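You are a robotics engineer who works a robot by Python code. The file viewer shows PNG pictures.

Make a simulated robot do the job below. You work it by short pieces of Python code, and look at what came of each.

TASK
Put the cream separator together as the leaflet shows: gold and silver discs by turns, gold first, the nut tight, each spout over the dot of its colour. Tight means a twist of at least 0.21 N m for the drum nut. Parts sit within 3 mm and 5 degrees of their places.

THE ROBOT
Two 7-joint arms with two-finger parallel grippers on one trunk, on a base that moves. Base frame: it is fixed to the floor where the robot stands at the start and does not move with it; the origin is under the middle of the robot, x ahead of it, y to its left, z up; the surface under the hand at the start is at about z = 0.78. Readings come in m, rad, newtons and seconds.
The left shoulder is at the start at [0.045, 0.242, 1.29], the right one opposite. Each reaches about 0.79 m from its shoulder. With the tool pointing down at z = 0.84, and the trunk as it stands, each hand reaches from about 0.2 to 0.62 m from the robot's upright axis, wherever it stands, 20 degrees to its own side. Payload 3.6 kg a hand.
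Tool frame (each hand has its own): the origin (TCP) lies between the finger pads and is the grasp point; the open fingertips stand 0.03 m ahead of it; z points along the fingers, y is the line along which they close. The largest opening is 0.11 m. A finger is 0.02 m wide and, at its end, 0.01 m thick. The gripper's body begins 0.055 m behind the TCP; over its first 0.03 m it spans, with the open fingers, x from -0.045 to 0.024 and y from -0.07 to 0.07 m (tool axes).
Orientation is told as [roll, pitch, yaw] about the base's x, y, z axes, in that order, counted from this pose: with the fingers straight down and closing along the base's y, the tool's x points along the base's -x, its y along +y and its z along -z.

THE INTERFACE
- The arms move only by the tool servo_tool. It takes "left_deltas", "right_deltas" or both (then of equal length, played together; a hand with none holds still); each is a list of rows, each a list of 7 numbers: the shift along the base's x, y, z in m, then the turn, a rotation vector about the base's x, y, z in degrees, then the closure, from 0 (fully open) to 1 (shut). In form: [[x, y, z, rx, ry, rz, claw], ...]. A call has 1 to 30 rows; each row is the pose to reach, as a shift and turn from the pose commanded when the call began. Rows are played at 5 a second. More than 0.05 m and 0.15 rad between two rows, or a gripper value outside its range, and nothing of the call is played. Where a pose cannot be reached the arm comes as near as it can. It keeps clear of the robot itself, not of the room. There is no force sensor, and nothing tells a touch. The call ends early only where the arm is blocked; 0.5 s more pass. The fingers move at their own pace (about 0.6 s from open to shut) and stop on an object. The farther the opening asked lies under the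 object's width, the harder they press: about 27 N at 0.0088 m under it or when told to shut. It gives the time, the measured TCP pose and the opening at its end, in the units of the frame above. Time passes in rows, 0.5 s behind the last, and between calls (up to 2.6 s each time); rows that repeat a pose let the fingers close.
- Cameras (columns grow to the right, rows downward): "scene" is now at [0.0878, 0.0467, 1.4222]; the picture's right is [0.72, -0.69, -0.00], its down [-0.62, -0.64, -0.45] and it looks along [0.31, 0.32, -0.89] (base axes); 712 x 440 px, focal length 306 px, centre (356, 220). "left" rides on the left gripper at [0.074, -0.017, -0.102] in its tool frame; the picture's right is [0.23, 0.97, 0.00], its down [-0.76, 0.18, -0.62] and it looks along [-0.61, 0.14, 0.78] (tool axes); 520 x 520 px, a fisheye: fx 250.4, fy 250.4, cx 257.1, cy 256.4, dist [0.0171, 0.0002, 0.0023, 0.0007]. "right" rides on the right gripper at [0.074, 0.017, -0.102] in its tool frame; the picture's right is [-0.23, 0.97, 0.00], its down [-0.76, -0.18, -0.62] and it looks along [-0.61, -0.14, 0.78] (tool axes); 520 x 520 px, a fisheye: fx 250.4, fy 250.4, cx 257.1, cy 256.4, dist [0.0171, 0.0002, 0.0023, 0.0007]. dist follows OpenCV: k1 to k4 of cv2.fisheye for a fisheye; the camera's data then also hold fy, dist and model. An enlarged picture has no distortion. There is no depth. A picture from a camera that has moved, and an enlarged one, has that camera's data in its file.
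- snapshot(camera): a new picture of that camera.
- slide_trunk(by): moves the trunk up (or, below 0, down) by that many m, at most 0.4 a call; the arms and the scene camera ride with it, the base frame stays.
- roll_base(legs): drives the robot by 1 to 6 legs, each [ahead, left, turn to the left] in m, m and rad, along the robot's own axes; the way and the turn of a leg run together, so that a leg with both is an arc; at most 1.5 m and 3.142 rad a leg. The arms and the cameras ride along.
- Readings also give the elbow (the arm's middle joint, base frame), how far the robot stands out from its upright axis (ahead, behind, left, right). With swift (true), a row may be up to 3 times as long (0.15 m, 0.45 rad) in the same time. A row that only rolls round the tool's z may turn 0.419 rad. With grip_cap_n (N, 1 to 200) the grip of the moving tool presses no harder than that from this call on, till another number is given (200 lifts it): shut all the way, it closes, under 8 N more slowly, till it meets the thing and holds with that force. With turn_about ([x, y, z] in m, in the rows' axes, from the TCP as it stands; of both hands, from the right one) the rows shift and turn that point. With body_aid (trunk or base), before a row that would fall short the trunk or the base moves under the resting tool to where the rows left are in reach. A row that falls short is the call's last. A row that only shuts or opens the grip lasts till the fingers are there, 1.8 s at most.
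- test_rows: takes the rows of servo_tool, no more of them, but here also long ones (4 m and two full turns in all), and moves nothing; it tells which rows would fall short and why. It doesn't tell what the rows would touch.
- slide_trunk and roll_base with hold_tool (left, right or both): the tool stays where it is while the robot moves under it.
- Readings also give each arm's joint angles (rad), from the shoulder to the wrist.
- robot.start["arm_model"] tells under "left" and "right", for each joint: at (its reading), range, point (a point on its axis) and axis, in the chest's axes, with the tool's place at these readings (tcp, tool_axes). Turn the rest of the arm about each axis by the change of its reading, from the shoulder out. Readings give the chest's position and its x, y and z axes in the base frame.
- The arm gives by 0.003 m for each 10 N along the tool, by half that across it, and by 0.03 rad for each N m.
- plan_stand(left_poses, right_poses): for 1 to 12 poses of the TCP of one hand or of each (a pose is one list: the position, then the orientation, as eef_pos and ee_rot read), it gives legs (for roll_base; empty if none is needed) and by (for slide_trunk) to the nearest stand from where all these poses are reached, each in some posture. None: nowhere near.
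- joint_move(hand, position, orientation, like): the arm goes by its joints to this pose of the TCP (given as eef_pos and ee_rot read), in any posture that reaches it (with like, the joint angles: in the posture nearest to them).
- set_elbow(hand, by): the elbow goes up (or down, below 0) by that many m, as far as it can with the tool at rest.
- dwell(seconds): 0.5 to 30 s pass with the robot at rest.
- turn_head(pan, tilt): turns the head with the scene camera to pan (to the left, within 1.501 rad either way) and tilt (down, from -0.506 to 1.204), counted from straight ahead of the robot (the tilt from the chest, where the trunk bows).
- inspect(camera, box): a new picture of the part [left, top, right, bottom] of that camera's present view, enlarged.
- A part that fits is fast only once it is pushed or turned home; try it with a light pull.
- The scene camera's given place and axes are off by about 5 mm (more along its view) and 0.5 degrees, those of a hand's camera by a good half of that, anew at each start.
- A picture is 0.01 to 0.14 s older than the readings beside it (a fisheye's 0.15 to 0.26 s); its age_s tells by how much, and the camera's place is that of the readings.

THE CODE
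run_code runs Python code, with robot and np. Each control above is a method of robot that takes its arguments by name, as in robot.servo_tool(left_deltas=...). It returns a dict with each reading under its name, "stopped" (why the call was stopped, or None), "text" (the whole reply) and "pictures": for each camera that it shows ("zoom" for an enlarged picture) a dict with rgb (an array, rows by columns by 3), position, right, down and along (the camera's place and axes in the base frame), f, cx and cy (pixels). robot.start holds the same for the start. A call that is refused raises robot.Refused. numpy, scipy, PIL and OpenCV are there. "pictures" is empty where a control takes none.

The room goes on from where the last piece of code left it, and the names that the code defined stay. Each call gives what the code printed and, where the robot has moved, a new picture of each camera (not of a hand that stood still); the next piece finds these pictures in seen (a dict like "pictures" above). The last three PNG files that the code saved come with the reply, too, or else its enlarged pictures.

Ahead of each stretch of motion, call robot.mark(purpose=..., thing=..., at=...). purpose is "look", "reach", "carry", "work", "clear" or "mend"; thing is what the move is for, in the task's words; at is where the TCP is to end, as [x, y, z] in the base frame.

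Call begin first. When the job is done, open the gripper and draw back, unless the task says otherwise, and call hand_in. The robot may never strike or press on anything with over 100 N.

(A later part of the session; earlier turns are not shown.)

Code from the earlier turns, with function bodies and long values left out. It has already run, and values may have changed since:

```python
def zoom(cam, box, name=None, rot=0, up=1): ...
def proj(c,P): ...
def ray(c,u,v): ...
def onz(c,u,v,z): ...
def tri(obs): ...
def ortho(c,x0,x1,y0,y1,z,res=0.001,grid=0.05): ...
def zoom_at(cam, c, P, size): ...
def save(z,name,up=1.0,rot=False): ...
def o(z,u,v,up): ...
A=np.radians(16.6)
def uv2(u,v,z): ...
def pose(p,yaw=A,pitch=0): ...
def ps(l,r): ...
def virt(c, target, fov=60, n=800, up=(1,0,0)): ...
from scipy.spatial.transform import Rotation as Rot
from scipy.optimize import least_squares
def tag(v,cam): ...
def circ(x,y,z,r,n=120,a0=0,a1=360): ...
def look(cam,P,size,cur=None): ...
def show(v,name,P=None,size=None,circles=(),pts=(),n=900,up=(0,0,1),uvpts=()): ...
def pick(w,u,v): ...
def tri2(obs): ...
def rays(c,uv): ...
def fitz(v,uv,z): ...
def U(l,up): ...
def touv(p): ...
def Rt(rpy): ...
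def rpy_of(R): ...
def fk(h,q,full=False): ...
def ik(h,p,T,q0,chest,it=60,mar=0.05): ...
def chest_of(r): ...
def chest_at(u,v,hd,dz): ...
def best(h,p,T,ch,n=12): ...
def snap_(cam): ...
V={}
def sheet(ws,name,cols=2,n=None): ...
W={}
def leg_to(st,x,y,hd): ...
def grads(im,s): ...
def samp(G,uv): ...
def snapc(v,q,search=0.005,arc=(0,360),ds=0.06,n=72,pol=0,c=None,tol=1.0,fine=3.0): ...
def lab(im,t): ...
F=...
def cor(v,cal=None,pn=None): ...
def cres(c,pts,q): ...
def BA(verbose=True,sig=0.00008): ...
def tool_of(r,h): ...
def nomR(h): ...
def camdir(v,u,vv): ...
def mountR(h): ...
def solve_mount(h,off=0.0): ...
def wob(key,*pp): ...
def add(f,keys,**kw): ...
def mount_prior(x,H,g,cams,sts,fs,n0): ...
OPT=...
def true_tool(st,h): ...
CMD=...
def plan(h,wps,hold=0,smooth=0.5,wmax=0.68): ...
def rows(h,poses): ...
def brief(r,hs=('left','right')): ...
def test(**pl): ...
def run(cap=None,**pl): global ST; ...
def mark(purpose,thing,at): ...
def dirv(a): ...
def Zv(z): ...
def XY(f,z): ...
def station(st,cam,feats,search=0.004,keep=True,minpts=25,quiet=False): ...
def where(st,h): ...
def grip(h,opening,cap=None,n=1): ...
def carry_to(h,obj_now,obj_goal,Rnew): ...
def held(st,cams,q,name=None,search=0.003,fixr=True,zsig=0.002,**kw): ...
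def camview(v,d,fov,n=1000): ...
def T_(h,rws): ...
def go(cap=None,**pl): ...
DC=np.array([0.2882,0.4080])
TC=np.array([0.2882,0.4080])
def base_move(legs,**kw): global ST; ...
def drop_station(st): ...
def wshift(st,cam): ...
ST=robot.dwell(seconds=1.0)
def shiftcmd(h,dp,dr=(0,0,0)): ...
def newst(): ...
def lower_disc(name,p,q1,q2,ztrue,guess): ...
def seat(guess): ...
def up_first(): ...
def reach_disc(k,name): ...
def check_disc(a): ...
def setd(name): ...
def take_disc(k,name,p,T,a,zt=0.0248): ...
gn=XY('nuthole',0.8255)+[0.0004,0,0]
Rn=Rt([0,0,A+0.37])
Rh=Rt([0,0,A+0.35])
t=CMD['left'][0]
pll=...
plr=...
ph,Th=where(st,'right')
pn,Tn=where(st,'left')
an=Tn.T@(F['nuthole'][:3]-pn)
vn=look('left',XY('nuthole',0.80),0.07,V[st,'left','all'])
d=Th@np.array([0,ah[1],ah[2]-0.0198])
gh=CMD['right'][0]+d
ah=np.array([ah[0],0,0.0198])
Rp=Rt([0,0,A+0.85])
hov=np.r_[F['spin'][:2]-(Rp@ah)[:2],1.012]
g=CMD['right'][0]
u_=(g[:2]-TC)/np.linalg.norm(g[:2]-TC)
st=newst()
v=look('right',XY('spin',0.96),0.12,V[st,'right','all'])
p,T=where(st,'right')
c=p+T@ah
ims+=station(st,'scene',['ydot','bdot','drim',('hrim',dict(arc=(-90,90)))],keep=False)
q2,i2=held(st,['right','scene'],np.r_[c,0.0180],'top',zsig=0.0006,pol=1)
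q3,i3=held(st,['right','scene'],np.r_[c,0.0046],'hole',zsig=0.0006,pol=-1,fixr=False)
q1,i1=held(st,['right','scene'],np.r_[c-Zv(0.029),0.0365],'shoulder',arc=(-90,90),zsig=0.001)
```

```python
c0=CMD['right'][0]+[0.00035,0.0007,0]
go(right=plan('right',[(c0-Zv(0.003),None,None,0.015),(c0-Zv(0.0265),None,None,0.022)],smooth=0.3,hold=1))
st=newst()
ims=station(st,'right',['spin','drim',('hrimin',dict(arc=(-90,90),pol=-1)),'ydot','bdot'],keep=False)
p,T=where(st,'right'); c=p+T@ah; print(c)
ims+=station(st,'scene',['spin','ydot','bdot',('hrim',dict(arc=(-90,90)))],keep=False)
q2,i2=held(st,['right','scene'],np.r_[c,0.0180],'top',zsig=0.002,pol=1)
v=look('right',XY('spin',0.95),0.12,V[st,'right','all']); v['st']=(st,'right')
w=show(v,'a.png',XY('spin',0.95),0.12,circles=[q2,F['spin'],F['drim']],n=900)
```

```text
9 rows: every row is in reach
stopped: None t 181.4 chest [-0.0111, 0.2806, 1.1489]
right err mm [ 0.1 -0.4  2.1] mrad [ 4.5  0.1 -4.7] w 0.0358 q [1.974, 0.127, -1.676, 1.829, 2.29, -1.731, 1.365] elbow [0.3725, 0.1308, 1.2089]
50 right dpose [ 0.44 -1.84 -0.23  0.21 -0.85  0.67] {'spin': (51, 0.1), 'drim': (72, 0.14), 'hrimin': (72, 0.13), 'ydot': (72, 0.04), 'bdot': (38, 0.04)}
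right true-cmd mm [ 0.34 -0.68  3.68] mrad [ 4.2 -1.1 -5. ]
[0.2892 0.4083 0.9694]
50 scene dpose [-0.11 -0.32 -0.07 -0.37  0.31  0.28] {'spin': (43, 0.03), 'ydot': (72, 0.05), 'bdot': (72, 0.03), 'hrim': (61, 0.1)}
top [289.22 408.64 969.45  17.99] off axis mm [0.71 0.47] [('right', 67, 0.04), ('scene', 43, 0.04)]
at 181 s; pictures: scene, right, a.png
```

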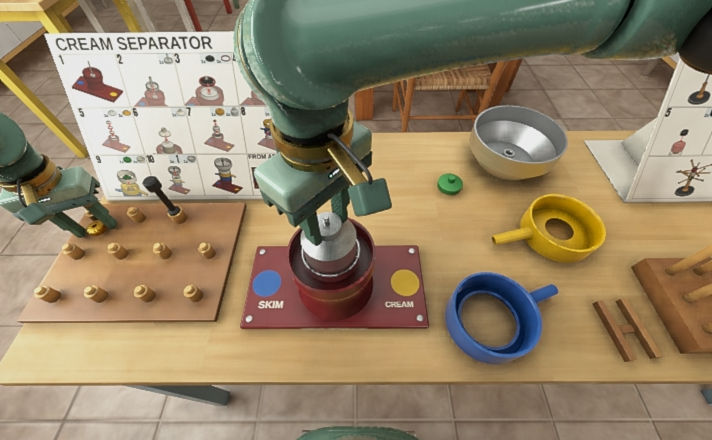

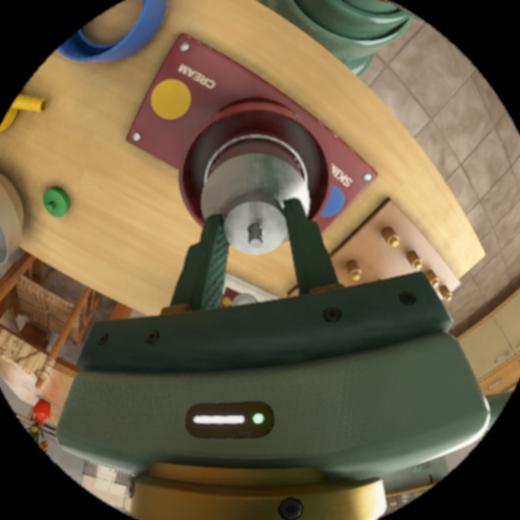

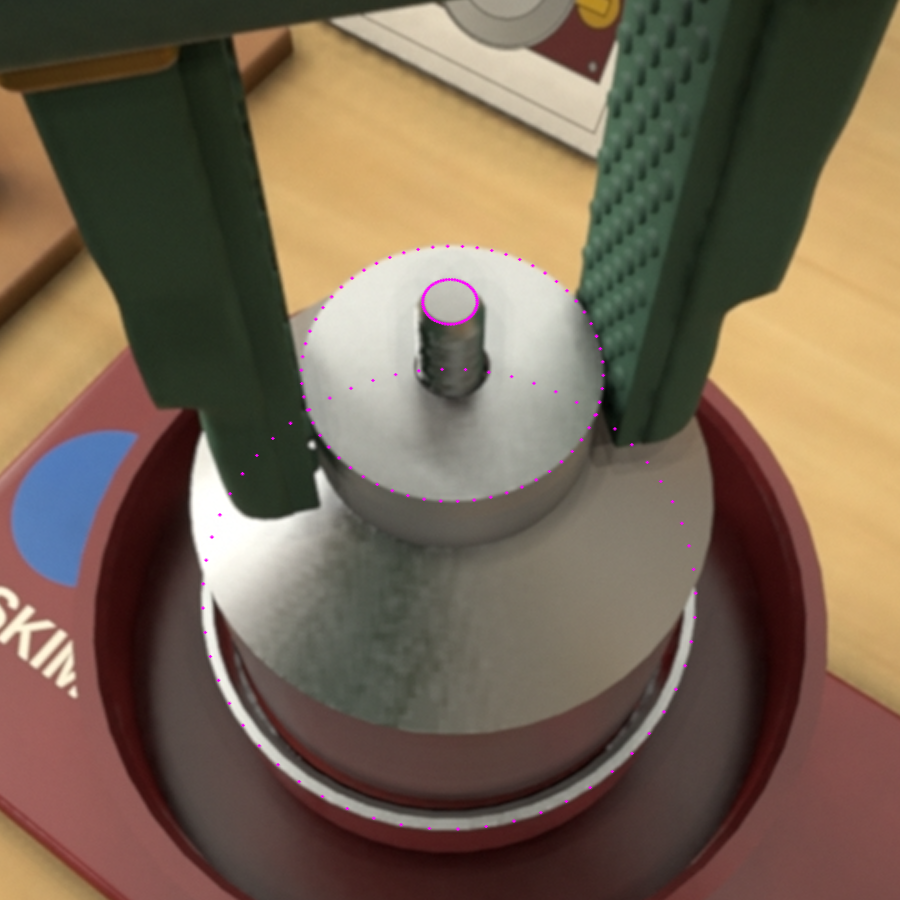

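```python
shiftcmd('right',[0,-0.8,2.3],[2,-1,-3])
stS=st
V[stS,'scene','blue']=look('scene',[0.31,0.135,0.81],0.25,V[stS,'scene','all']); V[stS,'scene','yel']=look('scene',[0.50,0.06,0.81],0.25,V[stS,'scene','all'])
for k in('blue','yel'): V[stS,'scene',k]['st']=(stS,'scene')
ws=[]
for key in(('0','right','blue'),('0','left','blue'),('1','right','blue'),(stS,'scene','blue')):
    W[key]=show(V[key],None,[0.315,0.135,0.81],0.22,n=750); ws.append(W[key])
sheet(ws,'a.png')
ws=[]
for key in(('0','right','yel'),('0','left','yel'),('1','right','yel'),(stS,'scene','yel')):
    W[key]=show(V[key],None,[0.495,0.065,0.81],0.22,n=750); ws.append(W[key])
sheet(ws,'b.png')
```

```text
at 181 s; pictures: a.png, b.png
```

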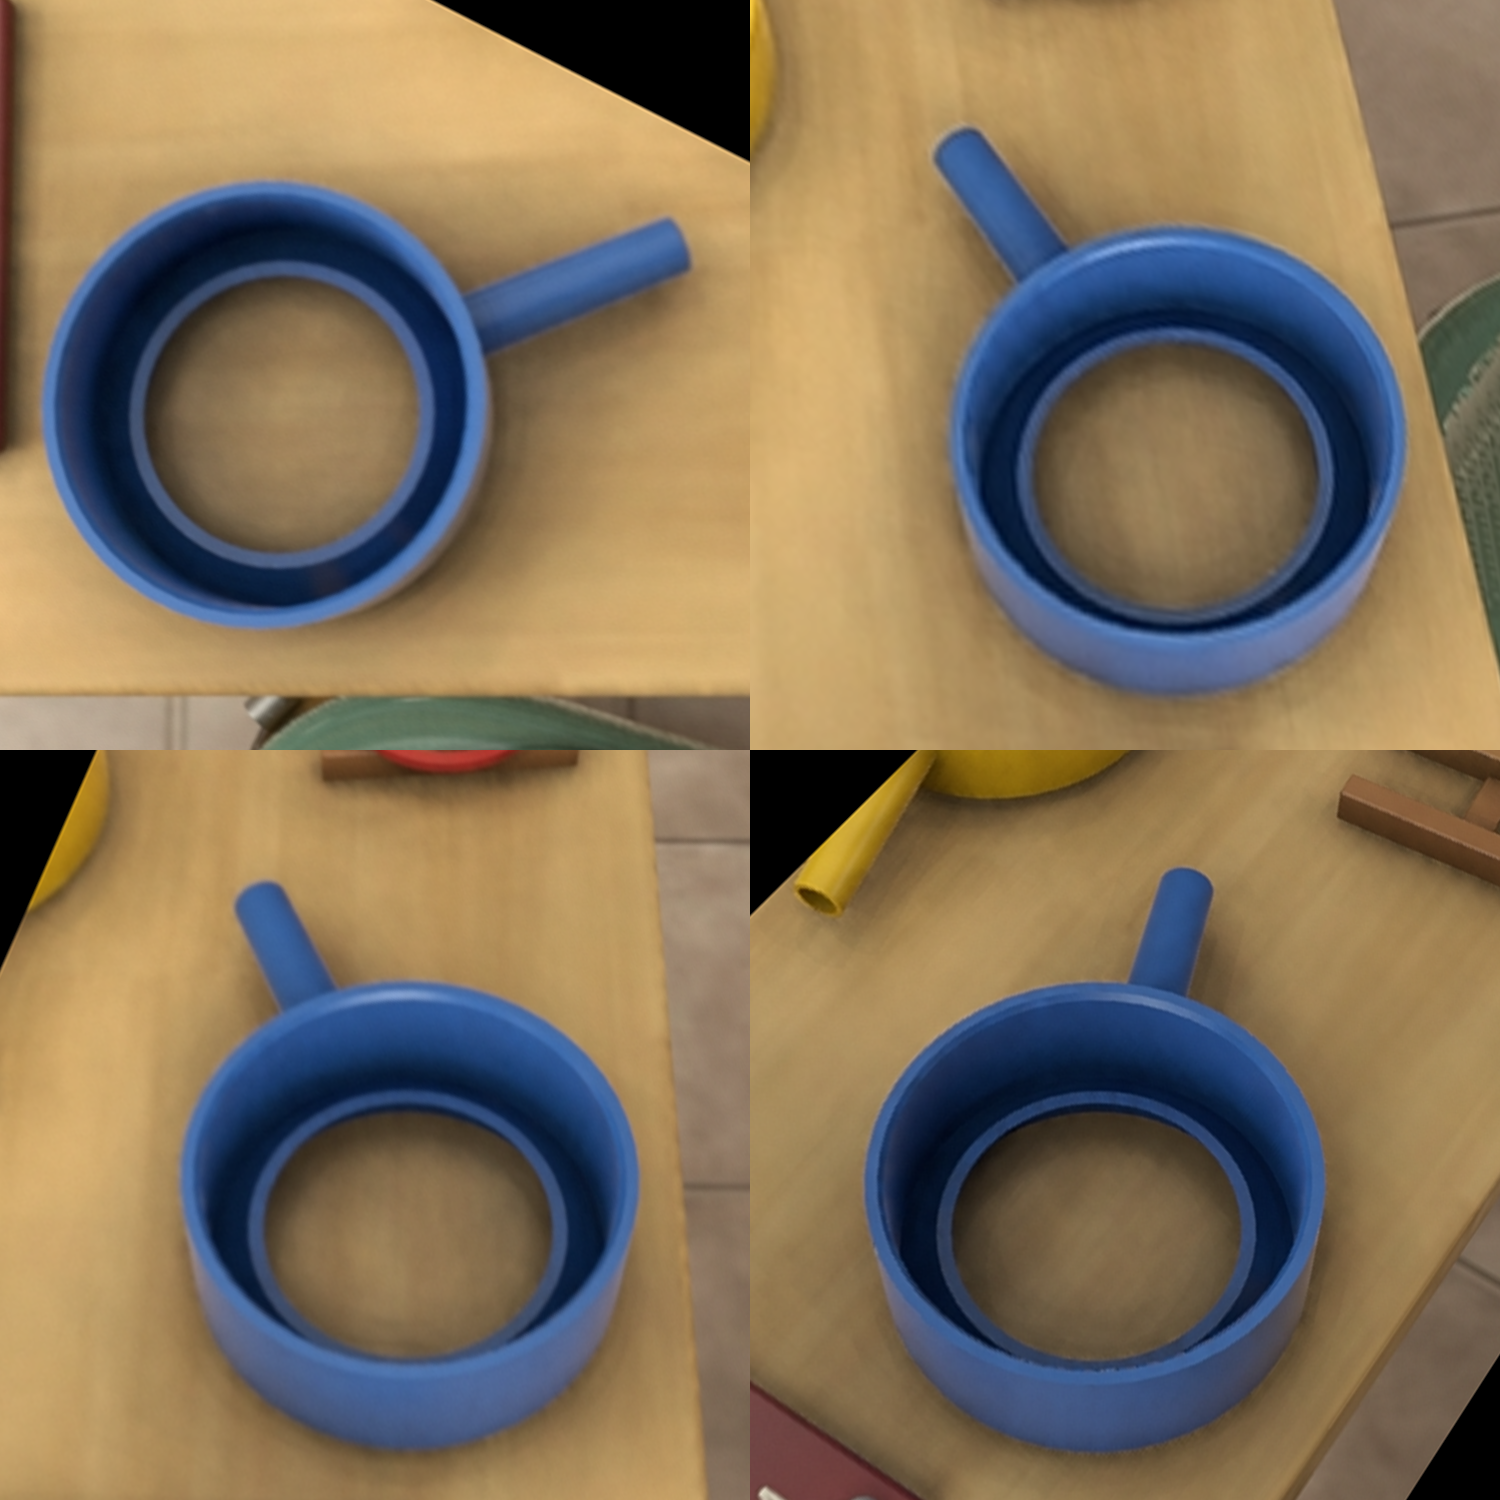

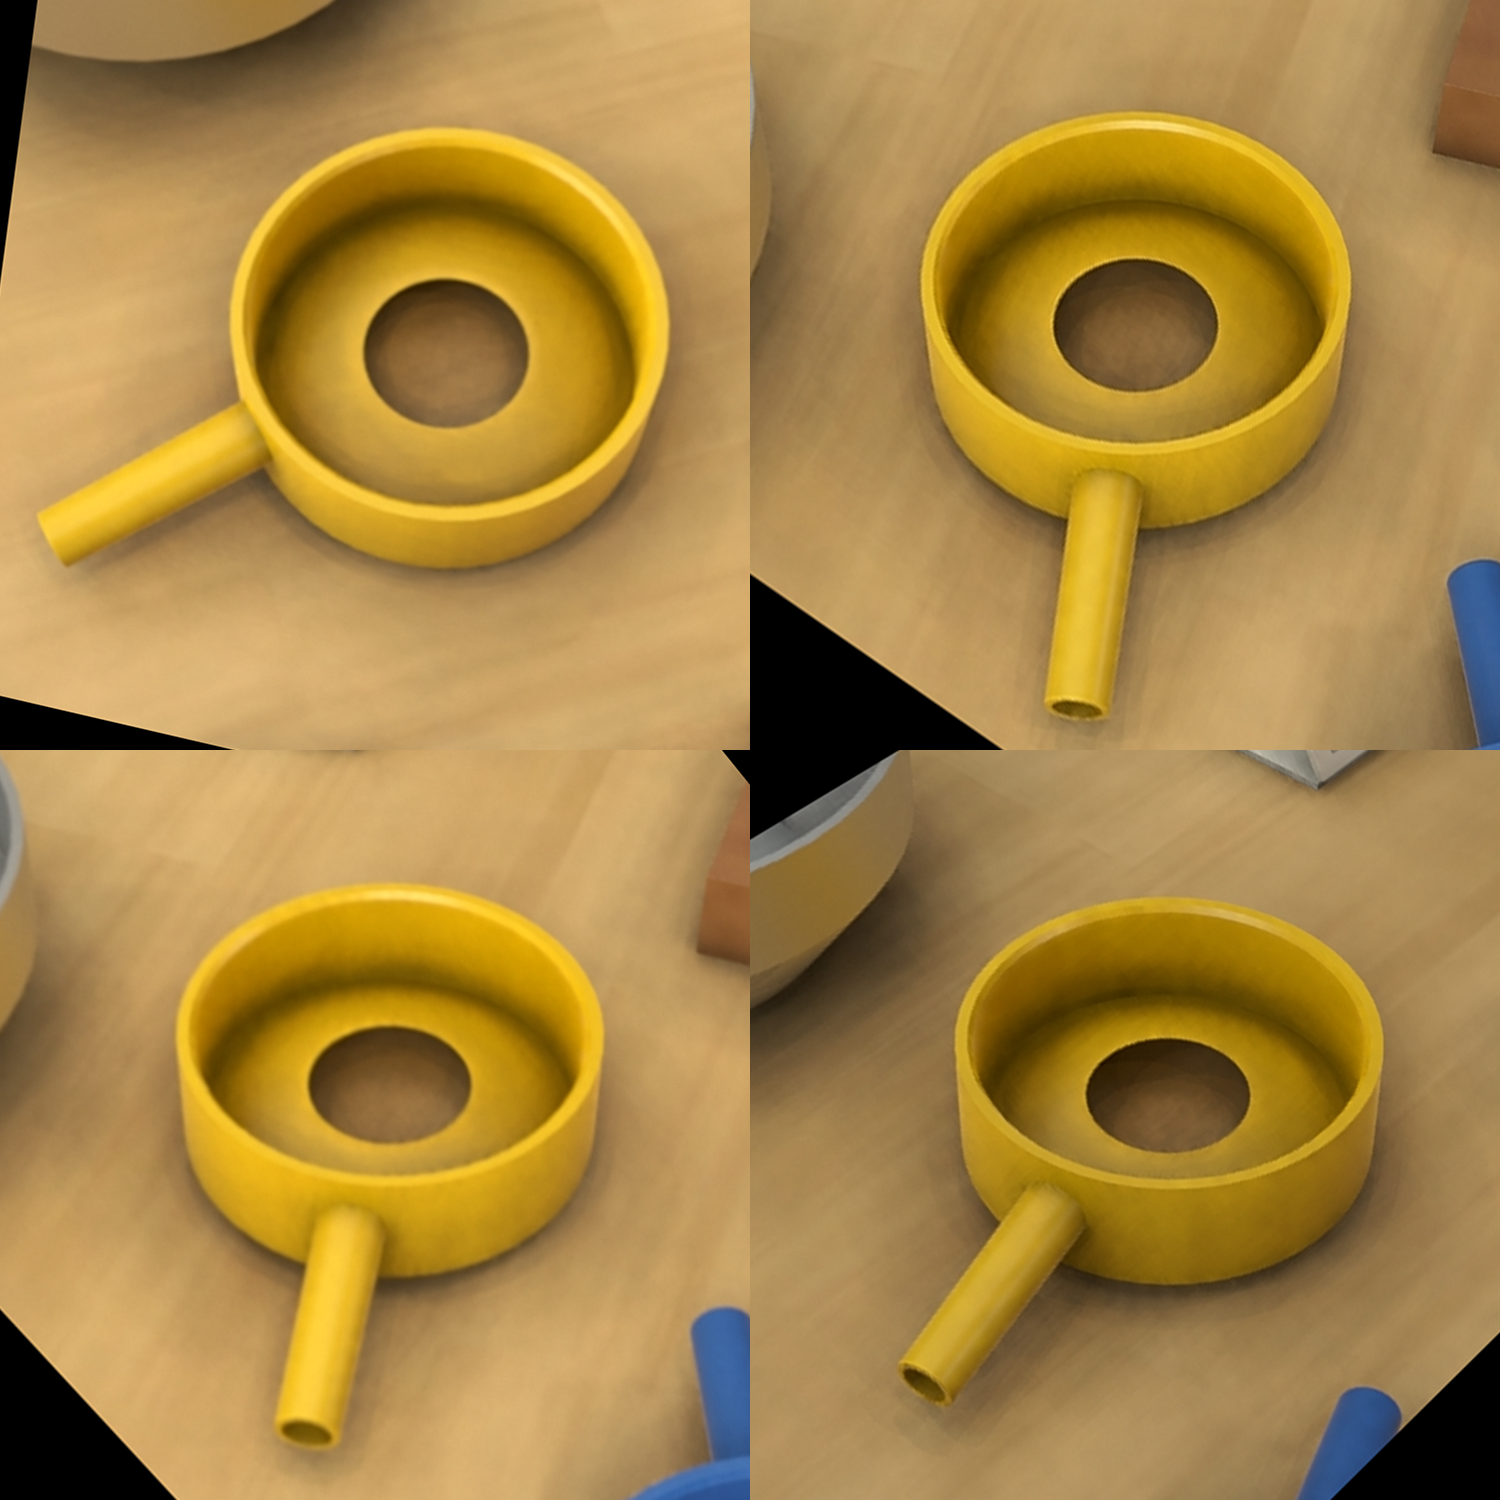

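```python
def fit_picks(items,q0):
    """items: [(shown view, [(u,v),...])] on one level circle"""
    data=[]
    for w,pp in items:
        o_=[pick(w,*x) for x in pp]; data.append((cor(o_[0][0]),np.array([x[1:] for x in o_])))
    s=least_squares(lambda q:np.concatenate([cres(c,p,q) for c,p in data])*1000,q0,x_scale=1e-3)
    print(np.round(s.x*1000,1),'rms',np.sqrt(np.mean(s.fun**2)).round(2)); return s.x
def refine(f,keys,rounds=2,**kw):
    ims=[]
    for r_ in range(rounds):
        got=[];ims=[]
        for key in keys:
            pts,im=snapc(V[key],F[f],search=0.001,ds=0.01,**kw); ims.append(lab(im,f'{f} {key[:2]} {len(pts)}'))
            if len(pts)>25: got.append((cor(V[key]),pts))
        s=least_squares(lambda q:np.concatenate([cres(c,p,q) for c,p in got])*1e4,F[f],x_scale=1e-3,loss='soft_l1'); F[f]=s.x
    print(f,np.round(F[f]*1000,2),[round(float(np.sqrt(np.mean(cres(c,p,F[f])**2)))*1000,2) for c,p in got]); return ims
kb=[('0','right','blue'),('0','left','blue'),('1','right','blue'),(stS,'scene','blue')]
ky=[('0','right','yel'),('0','left','yel'),('1','right','yel'),(stS,'scene','yel')]
F['brim']=fit_picks([(W[kb[0]],[(42,405),(266,180),(266,629),(487,400)]),(W[kb[1]],[(203,425),(428,227),(656,425)]),(W[kb[2]],[(182,430),(410,231),(638,430)]),(W[kb[3]],[(115,425),(345,232),(575,425)])],[0.3,0.155,0.83,0.063])
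F['bin']=fit_picks([(W[kb[0]],[(144,414),(283,276),(420,414),(283,552)]),(W[kb[1]],[(283,475),(567,475),(425,606)]),(W[kb[2]],[(264,478),(553,478)]),(W[kb[3]],[(202,482),(491,482),(347,355)])],[0.3,0.155,0.8,0.04])
F['yrim']=fit_picks([(W[ky[0]],[(230,320),(450,127),(669,320),(450,520)]),(W[ky[1]],[(171,280),(385,111),(600,280),(385,452)]),(W[ky[2]],[(177,285),(390,133),(604,285),(390,438)]),(W[ky[3]],[(205,293),(420,147),(633,293),(420,438)])],[0.507,0.044,0.83,0.063])
ims=refine('brim',kb,arc=(70,290))+refine('yrim',ky,arc=(70,290))
sheet(ims,'a.png',4)
print(F['yhole'])
p,e=tri2([pick(W[ky[0]],52,541),pick(W[ky[1]],327,709),pick(W[ky[2]],308,682),pick(W[ky[3]],175,633)]); YT=p; d=p[:2]-F['yrim'][:2]; YANG=np.arctan2(d[1],d[0]); print('yellow tip',p,e,np.degrees(YANG),np.linalg.norm(d))
p,e=tri2([pick(W[kb[0]],679,243),pick(W[kb[1]],208,148),pick(W[kb[2]],259,153),pick(W[kb[3]],437,139)]); BT=p; d=p[:2]-F['brim'][:2]; BANG=np.arctan2(d[1],d[0]); print('blue tip',p,e,np.degrees(BANG),np.linalg.norm(d))
d=F['bdot'][:2]-F['spin'][:2]; BGOAL=np.arctan2(d[1],d[0]); d2=F['ydot'][:2]-F['spin'][:2]; YGOAL=np.arctan2(d2[1],d2[0]); print(np.degrees([BGOAL,YGOAL]),np.linalg.norm(d))
```

```text
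[296.7 159.9 835.4  62.8] rms 0.3
[296.8 159.8 802.2  41.5] rms 0.25
[505.9  43.3 827.6  62.8] rms 0.24
brim [296.89 159.96 835.22  62.97] [0.18, 0.34, 0.21, 0.23]
yrim [505.84  43.6  827.52  62.98] [0.15, 0.18, 0.16, 0.23]
[0.5057 0.0437 0.8029 0.0248]
yellow tip [0.4465 0.1574 0.8013] [6.452320904644269e-05, 0.0003981810386941613, 0.00013229799095290613, 0.00030212250455531907] 117.5314976802719 0.12830136262117953
blue tip [0.378 0.06  0.799] [0.0005100491251440542, 0.00033214279713856816, 0.00017576805065534488, 0.00045752989101121195] -50.93248393705933 0.1287374168840511
[107.0352 -72.9274] 0.1179838450522759
at 181 s; pictures: a.png
```

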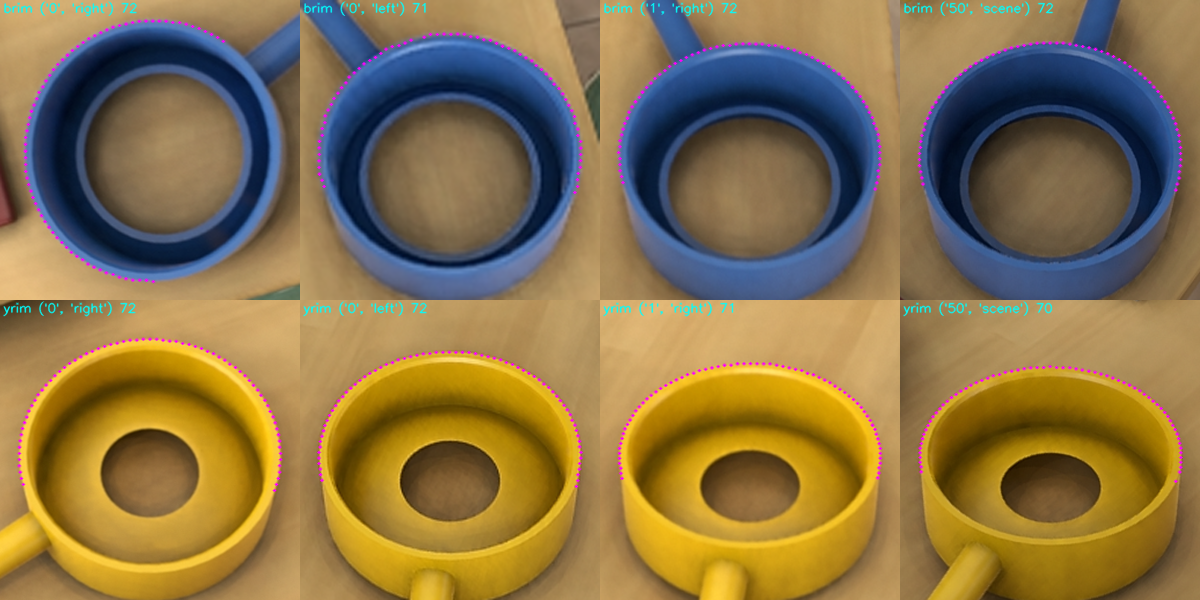

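```python
t=CMD['right'][0].copy()
mark('clear','drum hood',[0.40,0.10,0.95])
plr=plan('right',[(t+Zv(0.001),None,0.052,0.1,0.4),(t+Zv(0.05),None,0.055,0.12),(np.r_[0.36,0.24,1.02],Rt([0,0,A-0.1]),0.04,0.2),(np.r_[0.40,0.10,0.95],Rt([0,0,A-1.0]),0.03,0.2)],smooth=0.4)
gn=CMD['left'][0]+Tn@np.array([0,an[1],0])+Zv(0.002)
pll=[list(CMD['left'])]*(len(plr)-4)+[[gn,Rn,0.040],[gn,Rn,0.030],[gn,Rn,0.015],[gn,Rn,0.0]]
go(cap=200,right=plr,left=pll)
st=newst(); cur=snap_('left'); cur['st']=(st,'left'); V[st,'left','all']=cur
station(st,'left',['nuthole'],keep=False); pn,Tn=where(st,'left'); an=Tn.T@(F['nuthole'][:3]-pn); print('nut in tool',an*1000)
vn=look('left',XY('nuthole',0.80),0.07,V[st,'left','all']); vn['st']=(st,'left'); show(vn,'b.png',XY('nuthole',0.80),0.07,circles=[F['nuthole']],n=700)
ims=station(st,'scene',['spin','ydot','bdot','drim',('hrim',dict(arc=(-90,90)))],keep=False)
q2,i2=held(st,['scene'],np.r_[F['spin'][:2],0.9694,0.0180],'hood top',zsig=0.002,pol=1)
v=look('scene',XY('spin',0.94),0.13,V[st,'scene','all']); v['st']=(st,'scene'); show(v,'a.png',XY('spin',0.94),0.13,circles=[q2,F['drim']],n=800)
```

```text
20 rows: every row is in reach
stopped: None t 186.1 chest [-0.0107, 0.2807, 1.1486]
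right err mm [-0.6 -0.3 -3.1] mrad [1.8 3.7 4.3] w 0.0301 q [2.239, 1.126, -2.161, 2.196, 2.124, -1.59, 2.47] elbow [0.2946, -0.1599, 1.204]
left err mm [-0.6 -0.4 -1.1] mrad [0.8 0.6 0.3] w 0.0306 q [1.73, 1.169, -1.958, 1.375, 2.03, -1.375, 0.951] elbow [0.0002, 0.8242, 1.128]
51 left dpose [ 1.61 -0.95  0.64  0.48  0.53  0.06] {'nuthole': (72, 0.12)}
left true-cmd mm [-0.38  0.54 -1.19] mrad [ 4.1  1.4 -1.5]
nut in tool [ 0.3751 -0.2051 19.9875]
51 scene dpose [-0.11 -1.07  0.15 -1.66  0.18  0.09] {'spin': (45, 0.14), 'ydot': (72, 0.06), 'bdot': (72, 0.05), 'drim': (72, 0.2), 'hrim': (56, 0.13)}
hood top [289.68 408.76 969.    17.99] off axis mm [1.17 0.59] [('scene', 72, 0.03)]
at 186 s; pictures: scene, right, left, b.png, a.png
```

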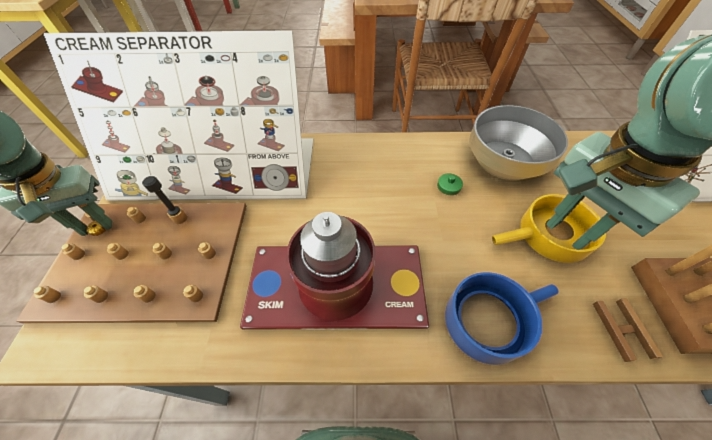

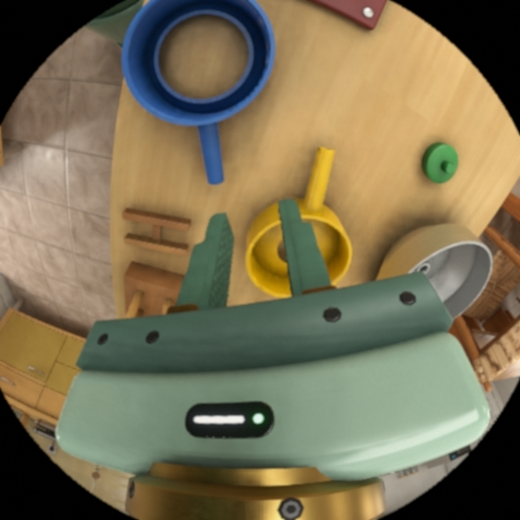

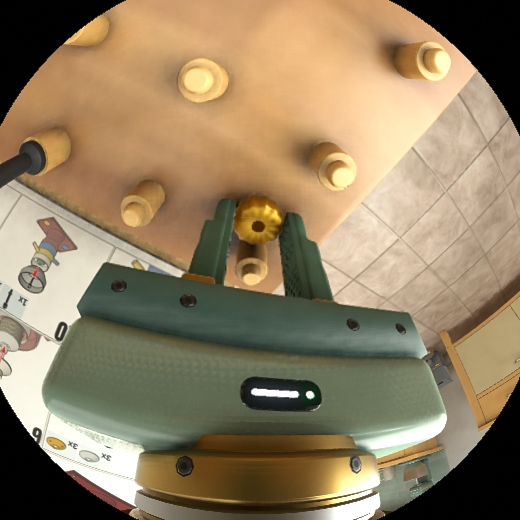

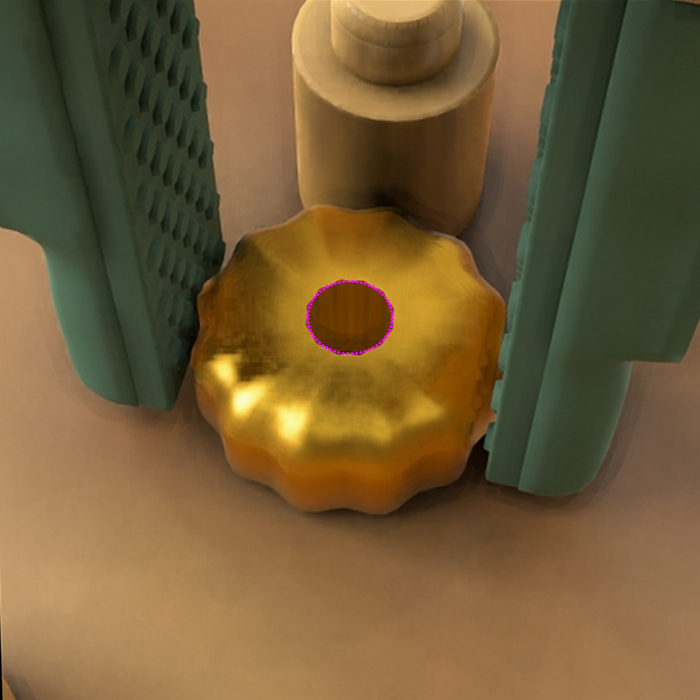

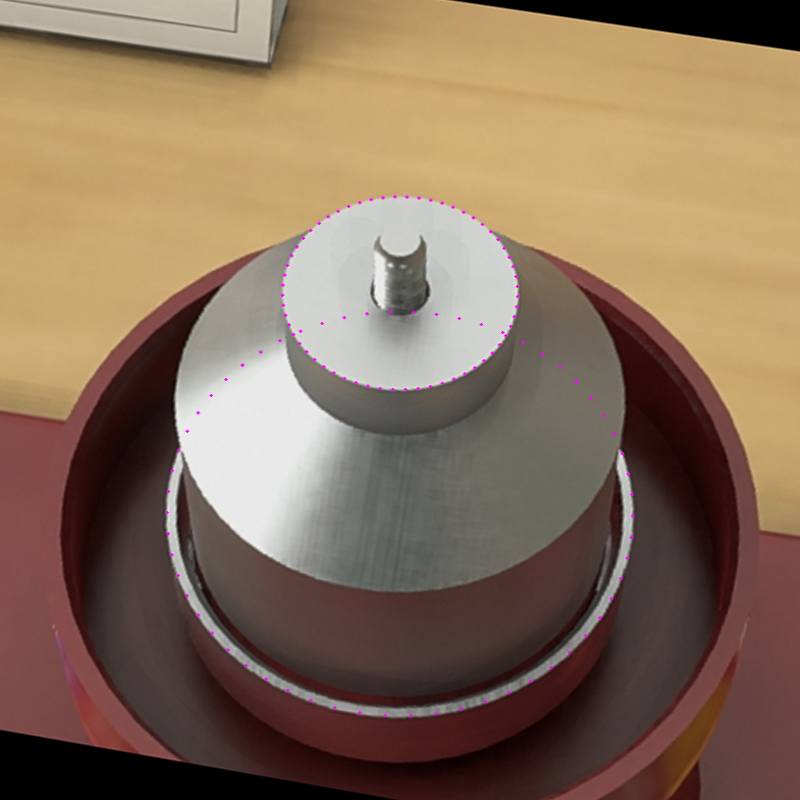

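```python
an=np.array([0.0003,0,0.020]); YN=A+0.72; RN=Rt([0,0,YN])
hov=np.r_[F['spin'][:2]-(RN@an)[:2],1.0215]
g=CMD['left'][0]; u_=(g[:2]-TC)/np.linalg.norm(g[:2]-TC)
pl=plan('left',[(g+Zv(0.006)-0.002*dirv(A+0.37),None,None,0.03),(g+Zv(0.05)-0.003*dirv(A+0.37),None,None,0.09),(np.r_[g[:2]-u_*0.08,1.0],None,None,0.2),(np.r_[hov[:2]+u_*0.05,1.045],RN,None,0.22),(np.r_[hov[:2],1.045],RN,None,0.12),(hov,RN,None,0.05)],smooth=0.4)
r=test(left=pl)
ex=[[hov-Zv(0.01),Rt([0,0,YN-x]),0] for x in np.arange(0.4,5.81,0.4)]
r2=test(left=pl[::2]+ex)
if 'every row' in r['text']:
    mark('carry','drum nut',hov-Zv(0.006))
    go(left=pl)
    print([l for l in ST['text'].split('\n') if 'allow' in l])
    st=newst()
    ims=station(st,'left',[('hrim',dict(arc=(-90,90))),'drim','ydot','bdot'],keep=False)
    p,T=where(st,'left'); c=p+T@an; print('pred',c)
    ims+=station(st,'scene',['ydot','bdot',('hrim',dict(arc=(-90,90)))],keep=False)
    q2,i2=held(st,['left'],np.r_[c,F['nuthole'][3]],'nut hole',zsig=0.0003,pol=-1,tol=3.0,fine=4.0)
    v=look('left',XY('spin',0.985),0.08,V[st,'left','all']); v['st']=(st,'left')
    w=show(v,'a.png',XY('spin',0.985),0.08,circles=[q2,F['spin'],np.r_[F['spin'][:2],0.970,0.018]],n=900)
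    sheet(ims+i2,'b.png',4)
```

```text
22 rows: every row is in reach
25 rows: left hand would fall short: row 20, 21, 22, 23, 24 (row 20: joint 5, 7 at its end (1 is at the shoulder); short by 0.002 m and 1.641 rad; another posture of the arm reaches the last pose; with body_aid the robot looks for a place from which the rows are in reach)
22 rows: every row is in reach
stopped: None t 191.0 chest [-0.0122, 0.2813, 1.1491]
left err mm [ 0.3  0.5 -0.6] mrad [-0.3  1.4 -1.7] w 0.0306 q [2.274, 0.319, -1.89, 2.004, 2.41, -1.489, 2.686] elbow [0.1736, 0.6642, 1.2914]
["left joints allow a turn about the tool's z of: [6.283, -0.873]"]
52 left dpose [ 0.3   0.3  -1.16  1.46 -0.11  1.74] {'hrim': (49, 0.14), 'drim': (72, 0.06), 'ydot': (72, 0.04), 'bdot': (35, 0.24)}
left true-cmd mm [ 0.15 -0.11  0.94] mrad [-1.2  3.4 -1.8]
pred [0.2886 0.408  1.0024]
52 scene dpose [ 0.13 -0.38 -0.06 -0.33 -0.27 -0.28] {'ydot': (72, 0.04), 'bdot': (72, 0.04), 'hrim': (67, 0.11)}
nut hole [ 288.76  407.95 1002.46    4.13] off axis mm [ 0.25 -0.22] [('left', 66, 0.09)]
at 191 s; pictures: scene, left, a.png, b.png
```

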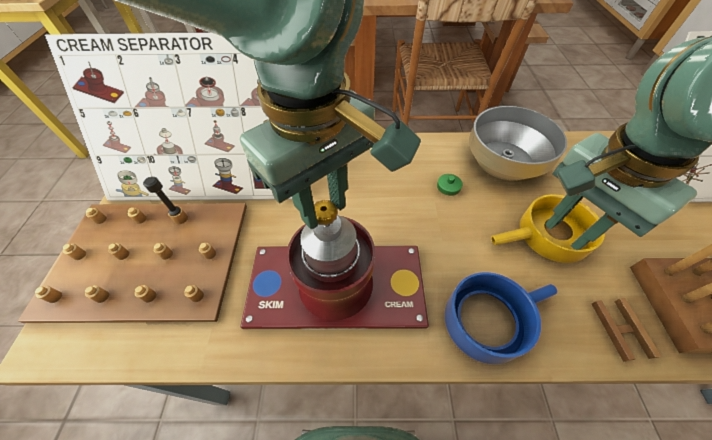

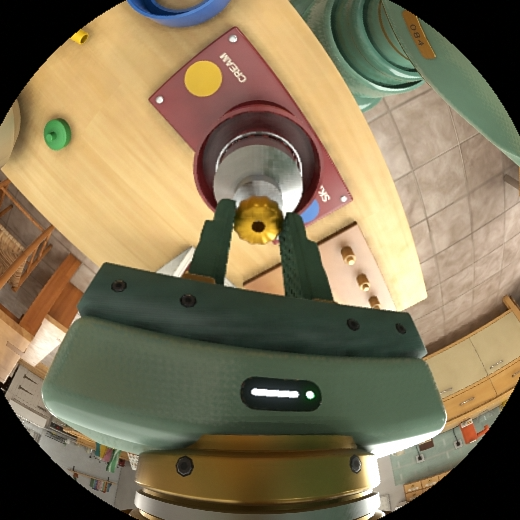

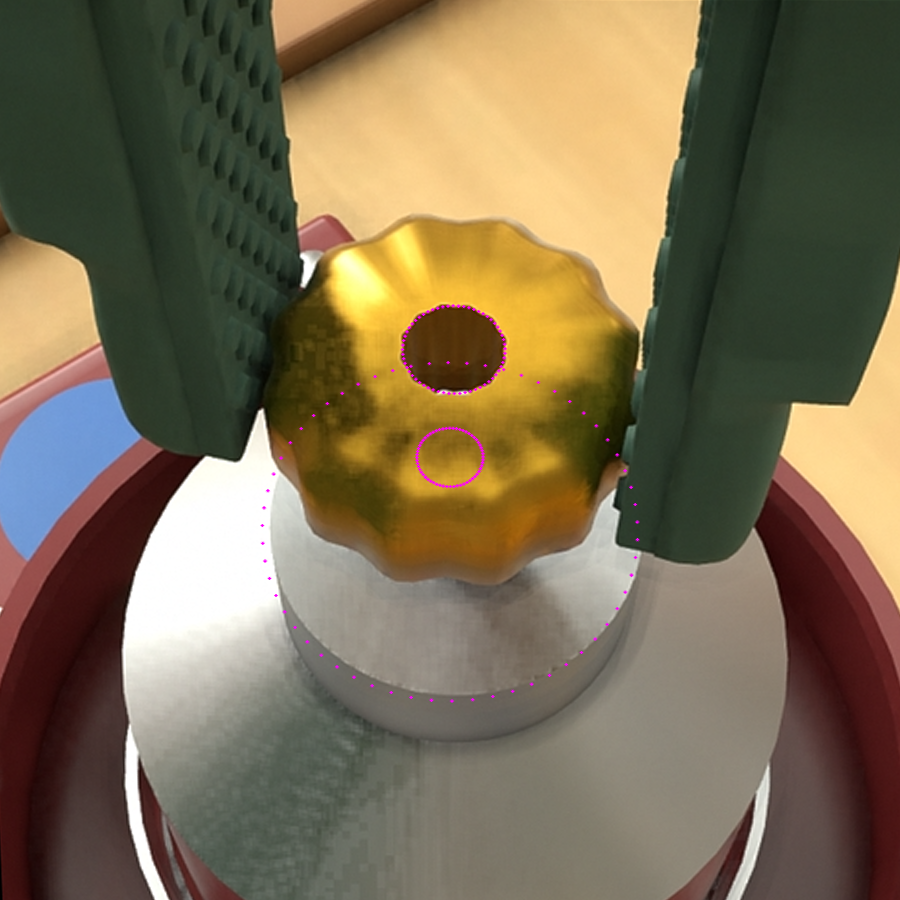

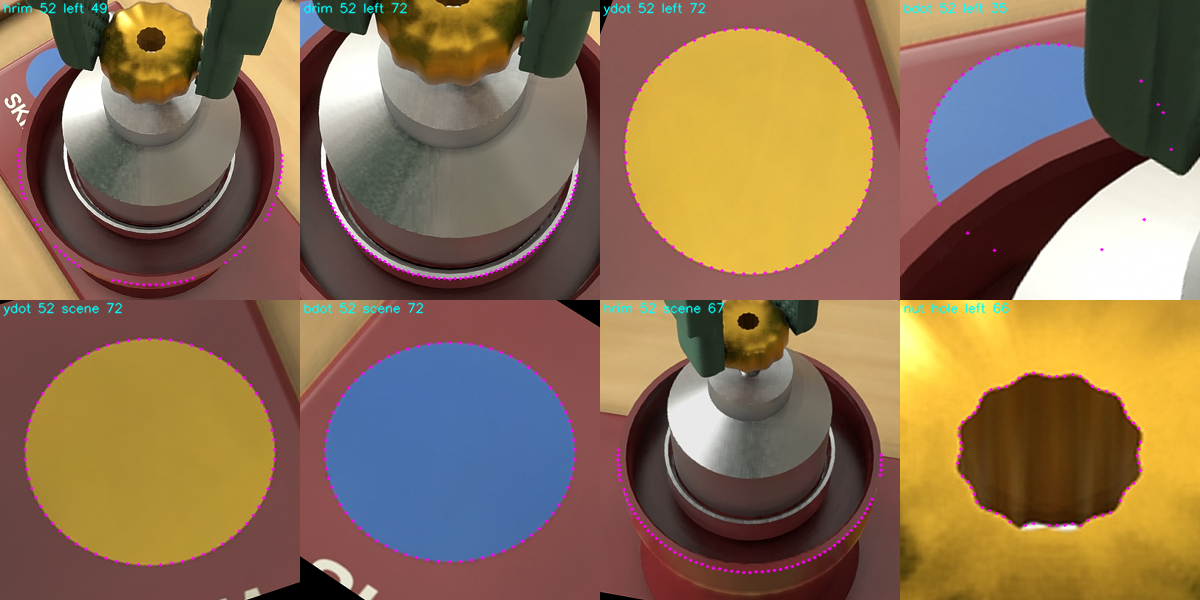

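```python
c0=CMD['left'][0]+[-0.00015,0.0002,0]
go(left=plan('left',[(c0-Zv(0.003),None,None,0.015),(c0-Zv(0.009),None,None,0.012)],smooth=0.3,hold=1))
def nutlook(name='a.png',scene=True,zguess=None):
    st=newst()
    ims=station(st,'left',[('hrim',dict(arc=(-90,90))),'drim']+[f for f in('ydot','bdot') if (CMD['left'][1].T@(F[f][:3]-F['spin'][:3]))[0]>-0.03],keep=False)
    p,T=where(st,'left'); c=p+T@an; print('pred',c)
    q2,i2=held(st,['left'],np.r_[F['spin'][:2],zguess or c[2],F['nuthole'][3]],'nut hole',zsig=0.002,pol=-1,tol=3.0,fine=4.0,search=0.002)
    cc=cor(V[st,'left','all']); d=q2[:3]-cc['position']; t=((F['spin'][:2]-cc['position'][:2])@d[:2])/(d[:2]@d[:2]); z=cc['position'][2]+t*d[2]
    print('nut top z on the axis',round(z,4),'in tool',np.round(T.T@(np.r_[F['spin'][:2],z]-p)*1000,2))
    v=look('left',XY('spin',z-0.008),0.07,V[st,'left','all']); v['st']=(st,'left')
    w=show(v,name,XY('spin',z-0.008),0.07,circles=[q2,np.r_[F['spin'][:2],0.970,0.018]],n=800)
    print([l for l in ST['text'].split('\n') if 'allow' in l])
    return z,p,T,v
z,p,T,v0=nutlook()
```

```text
7 rows: every row is in reach
stopped: None t 192.5 chest [-0.0122, 0.2814, 1.1491]
left err mm [-1.2 -0.   0.5] mrad [-0.3  1.4 -1.7] w 0.0306 q [2.258, 0.314, -1.901, 2.009, 2.382, -1.473, 2.691] elbow [0.1784, 0.665, 1.287]
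53 left dpose [ 0.67  0.54 -1.62  0.79  0.44  0.87] {'hrim': (52, 0.14), 'drim': (72, 0.06), 'ydot': (72, 0.04)}
left true-cmd mm [-0.44 -0.38  1.56] mrad [-1.2  2.9 -1.6]
pred [0.2879 0.408  0.9941]
nut hole [287.86 407.39 994.88   4.13] off axis mm [-0.65 -0.79] [('left', 72, 0.09)]
nut top z on the axis 0.9933 in tool [-0.22 -0.45 20.75]
["left joints allow a turn about the tool's z of: [6.283, -0.873]"]
at 193 s; pictures: scene, left, a.png
```

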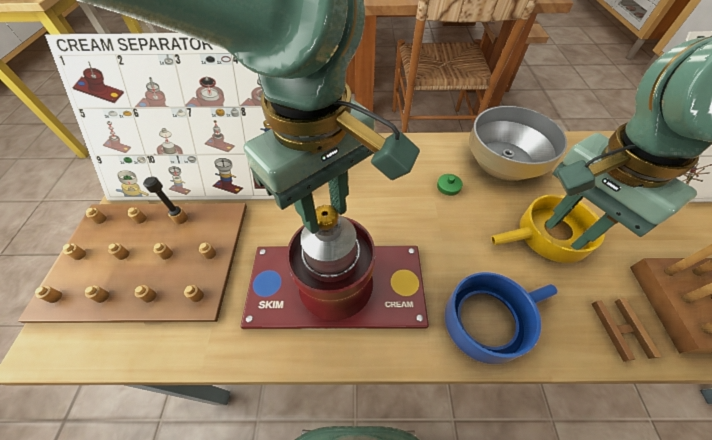

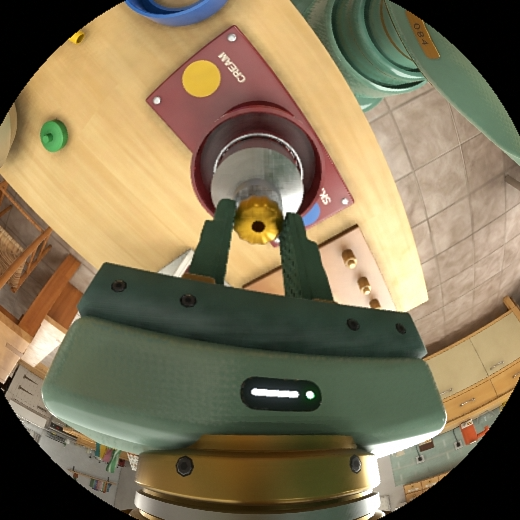

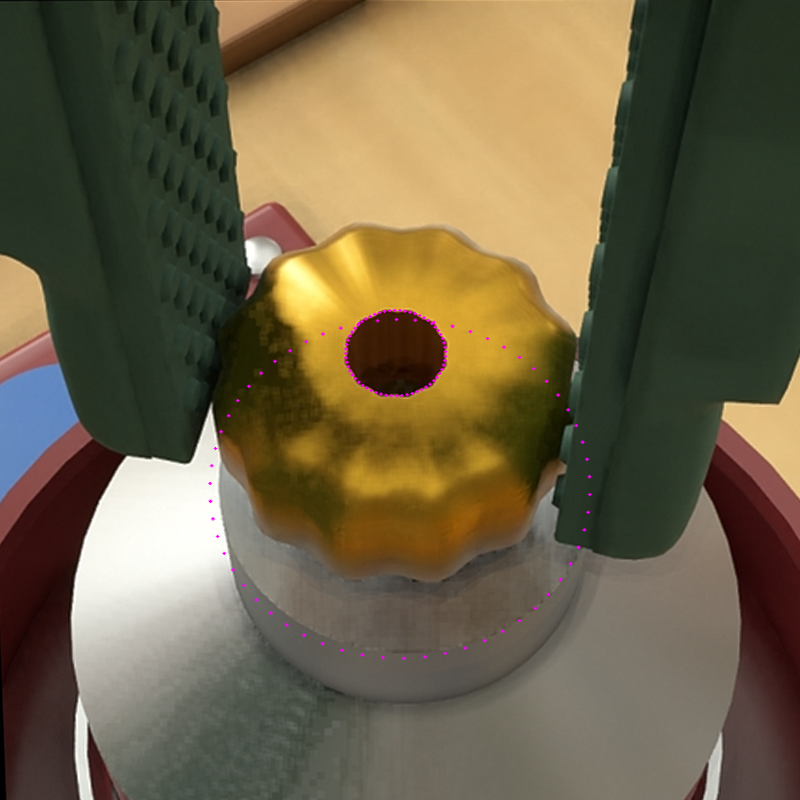

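```python
def turn(h,ang,dz,step=0.3,opening=None,hold=1,dxy=(0,0)):
    global ST
    n=int(np.ceil(abs(ang)/step))+1
    s=np.r_[0.5,np.ones(n-2),0.5] if n>2 else np.ones(n); s=np.cumsum(s)/s.sum()
    o_=CMD[h][2] if opening is None else opening
    ax=CMD[h][1][:,2]*np.sign(CMD[h][1][2,2])
    rw=[[float(x) for x in np.r_[dxy[0]*k,dxy[1]*k,dz*k,np.degrees(ang*k)*ax,np.clip(1-o_/0.11,0,1)]] for k in s]
    rw+= [rw[-1]]*hold
    r=robot.test_rows(**{h+'_deltas':rw}); print(len(rw),'rows:',r['text'])
    if 'every row' not in r['text']: raise RuntimeError('not in reach')
    ST=robot.servo_tool(**{h+'_deltas':rw})
    CMD[h]=[CMD[h][0]+[dxy[0],dxy[1],dz],Rot.from_rotvec(ang*ax).as_matrix()@CMD[h][1],o_]
    brief(ST,[h])
    for line in ST['text'].split('\n'):
        if 'out of reach' in line or 'short' in line or 'block' in line: print('!!',line)
mark('work','drum nut',CMD['left'][0]-Zv(0.011))
turn('left',-np.pi,-0.002)
z,p,T,v1=nutlook()
```

```text
13 rows: every row is in reach
stopped: None t 195.6 chest [-0.0112, 0.2815, 1.1483]
left err mm [-0.7 -0.9 -0.4] mrad [-2.4  7.4 -0.1] w 0.0305 q [1.679, 0.332, -1.306, 2.009, 2.445, -2.29, 0.084] elbow [0.2043, 0.678, 1.1294]
54 left dpose [ 0.04 -0.99 -0.2  -0.49  0.1  -1.04] {'hrim': (49, 0.27), 'drim': (72, 0.06), 'bdot': (72, 0.05)}
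left true-cmd mm [ 0.1  -0.29  0.5 ] mrad [-3.4  4.  -0.1]
pred [0.2887 0.4085 0.991 ]
nut hole [288.63 409.01 991.68   4.13] off axis mm [0.13 0.84] [('left', 58, 0.09)]
nut top z on the axis 0.9903 in tool [-0.1   0.03 20.66]
["left joints allow a turn about the tool's z of: [3.491, -4.014]"]
at 196 s; pictures: scene, left, a.png
```

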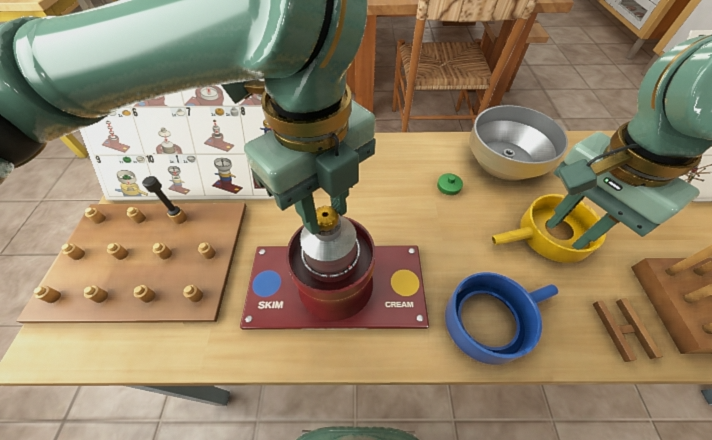

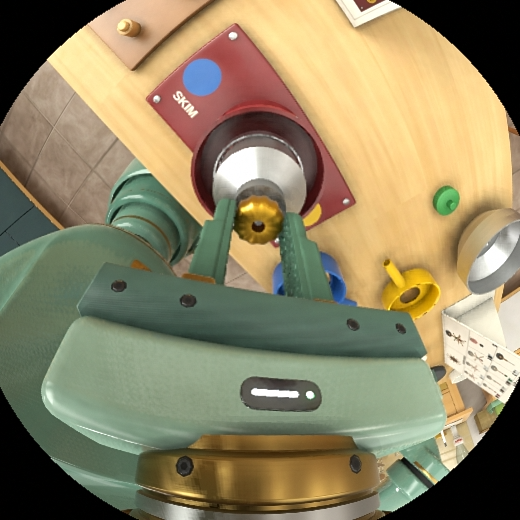

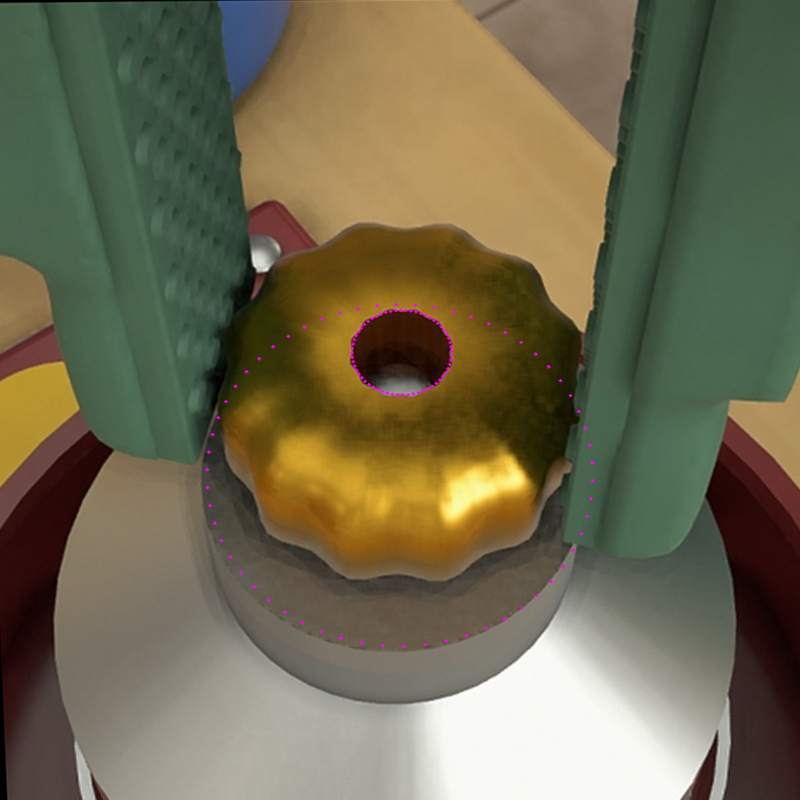

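```python
turn('left',-3.0,-0.003)
z,p,T,v2=nutlook()
```

```text
12 rows: every row is in reach
stopped: None t 198.1 chest [-0.0114, 0.2814, 1.1488]
left err mm [ 0.4  0.8 -0.1] mrad [ 2.8 -3.5 -0.3] w 0.0301 q [1.567, 0.297, -1.199, 2.016, 2.527, -2.51, -2.752] elbow [0.2096, 0.6674, 1.0967]
55 left dpose [ 0.19  0.39 -0.12 -0.06  0.52  0.33] {'hrim': (50, 0.14), 'drim': (72, 0.07)}
left true-cmd mm [-0.17 -0.89  2.23] mrad [ 2.  -2.4  1.6]
pred [0.2883 0.4075 0.9897]
nut hole [288.36 406.72 990.7    4.14] off axis mm [-0.15 -1.45] [('left', 55, 0.09)]
nut top z on the axis 0.9883 in tool [-0.41  0.06 21.41]
["left joints allow a turn about the tool's z of: [0.524, -6.283]"]
at 198 s; pictures: scene, left, a.png
```

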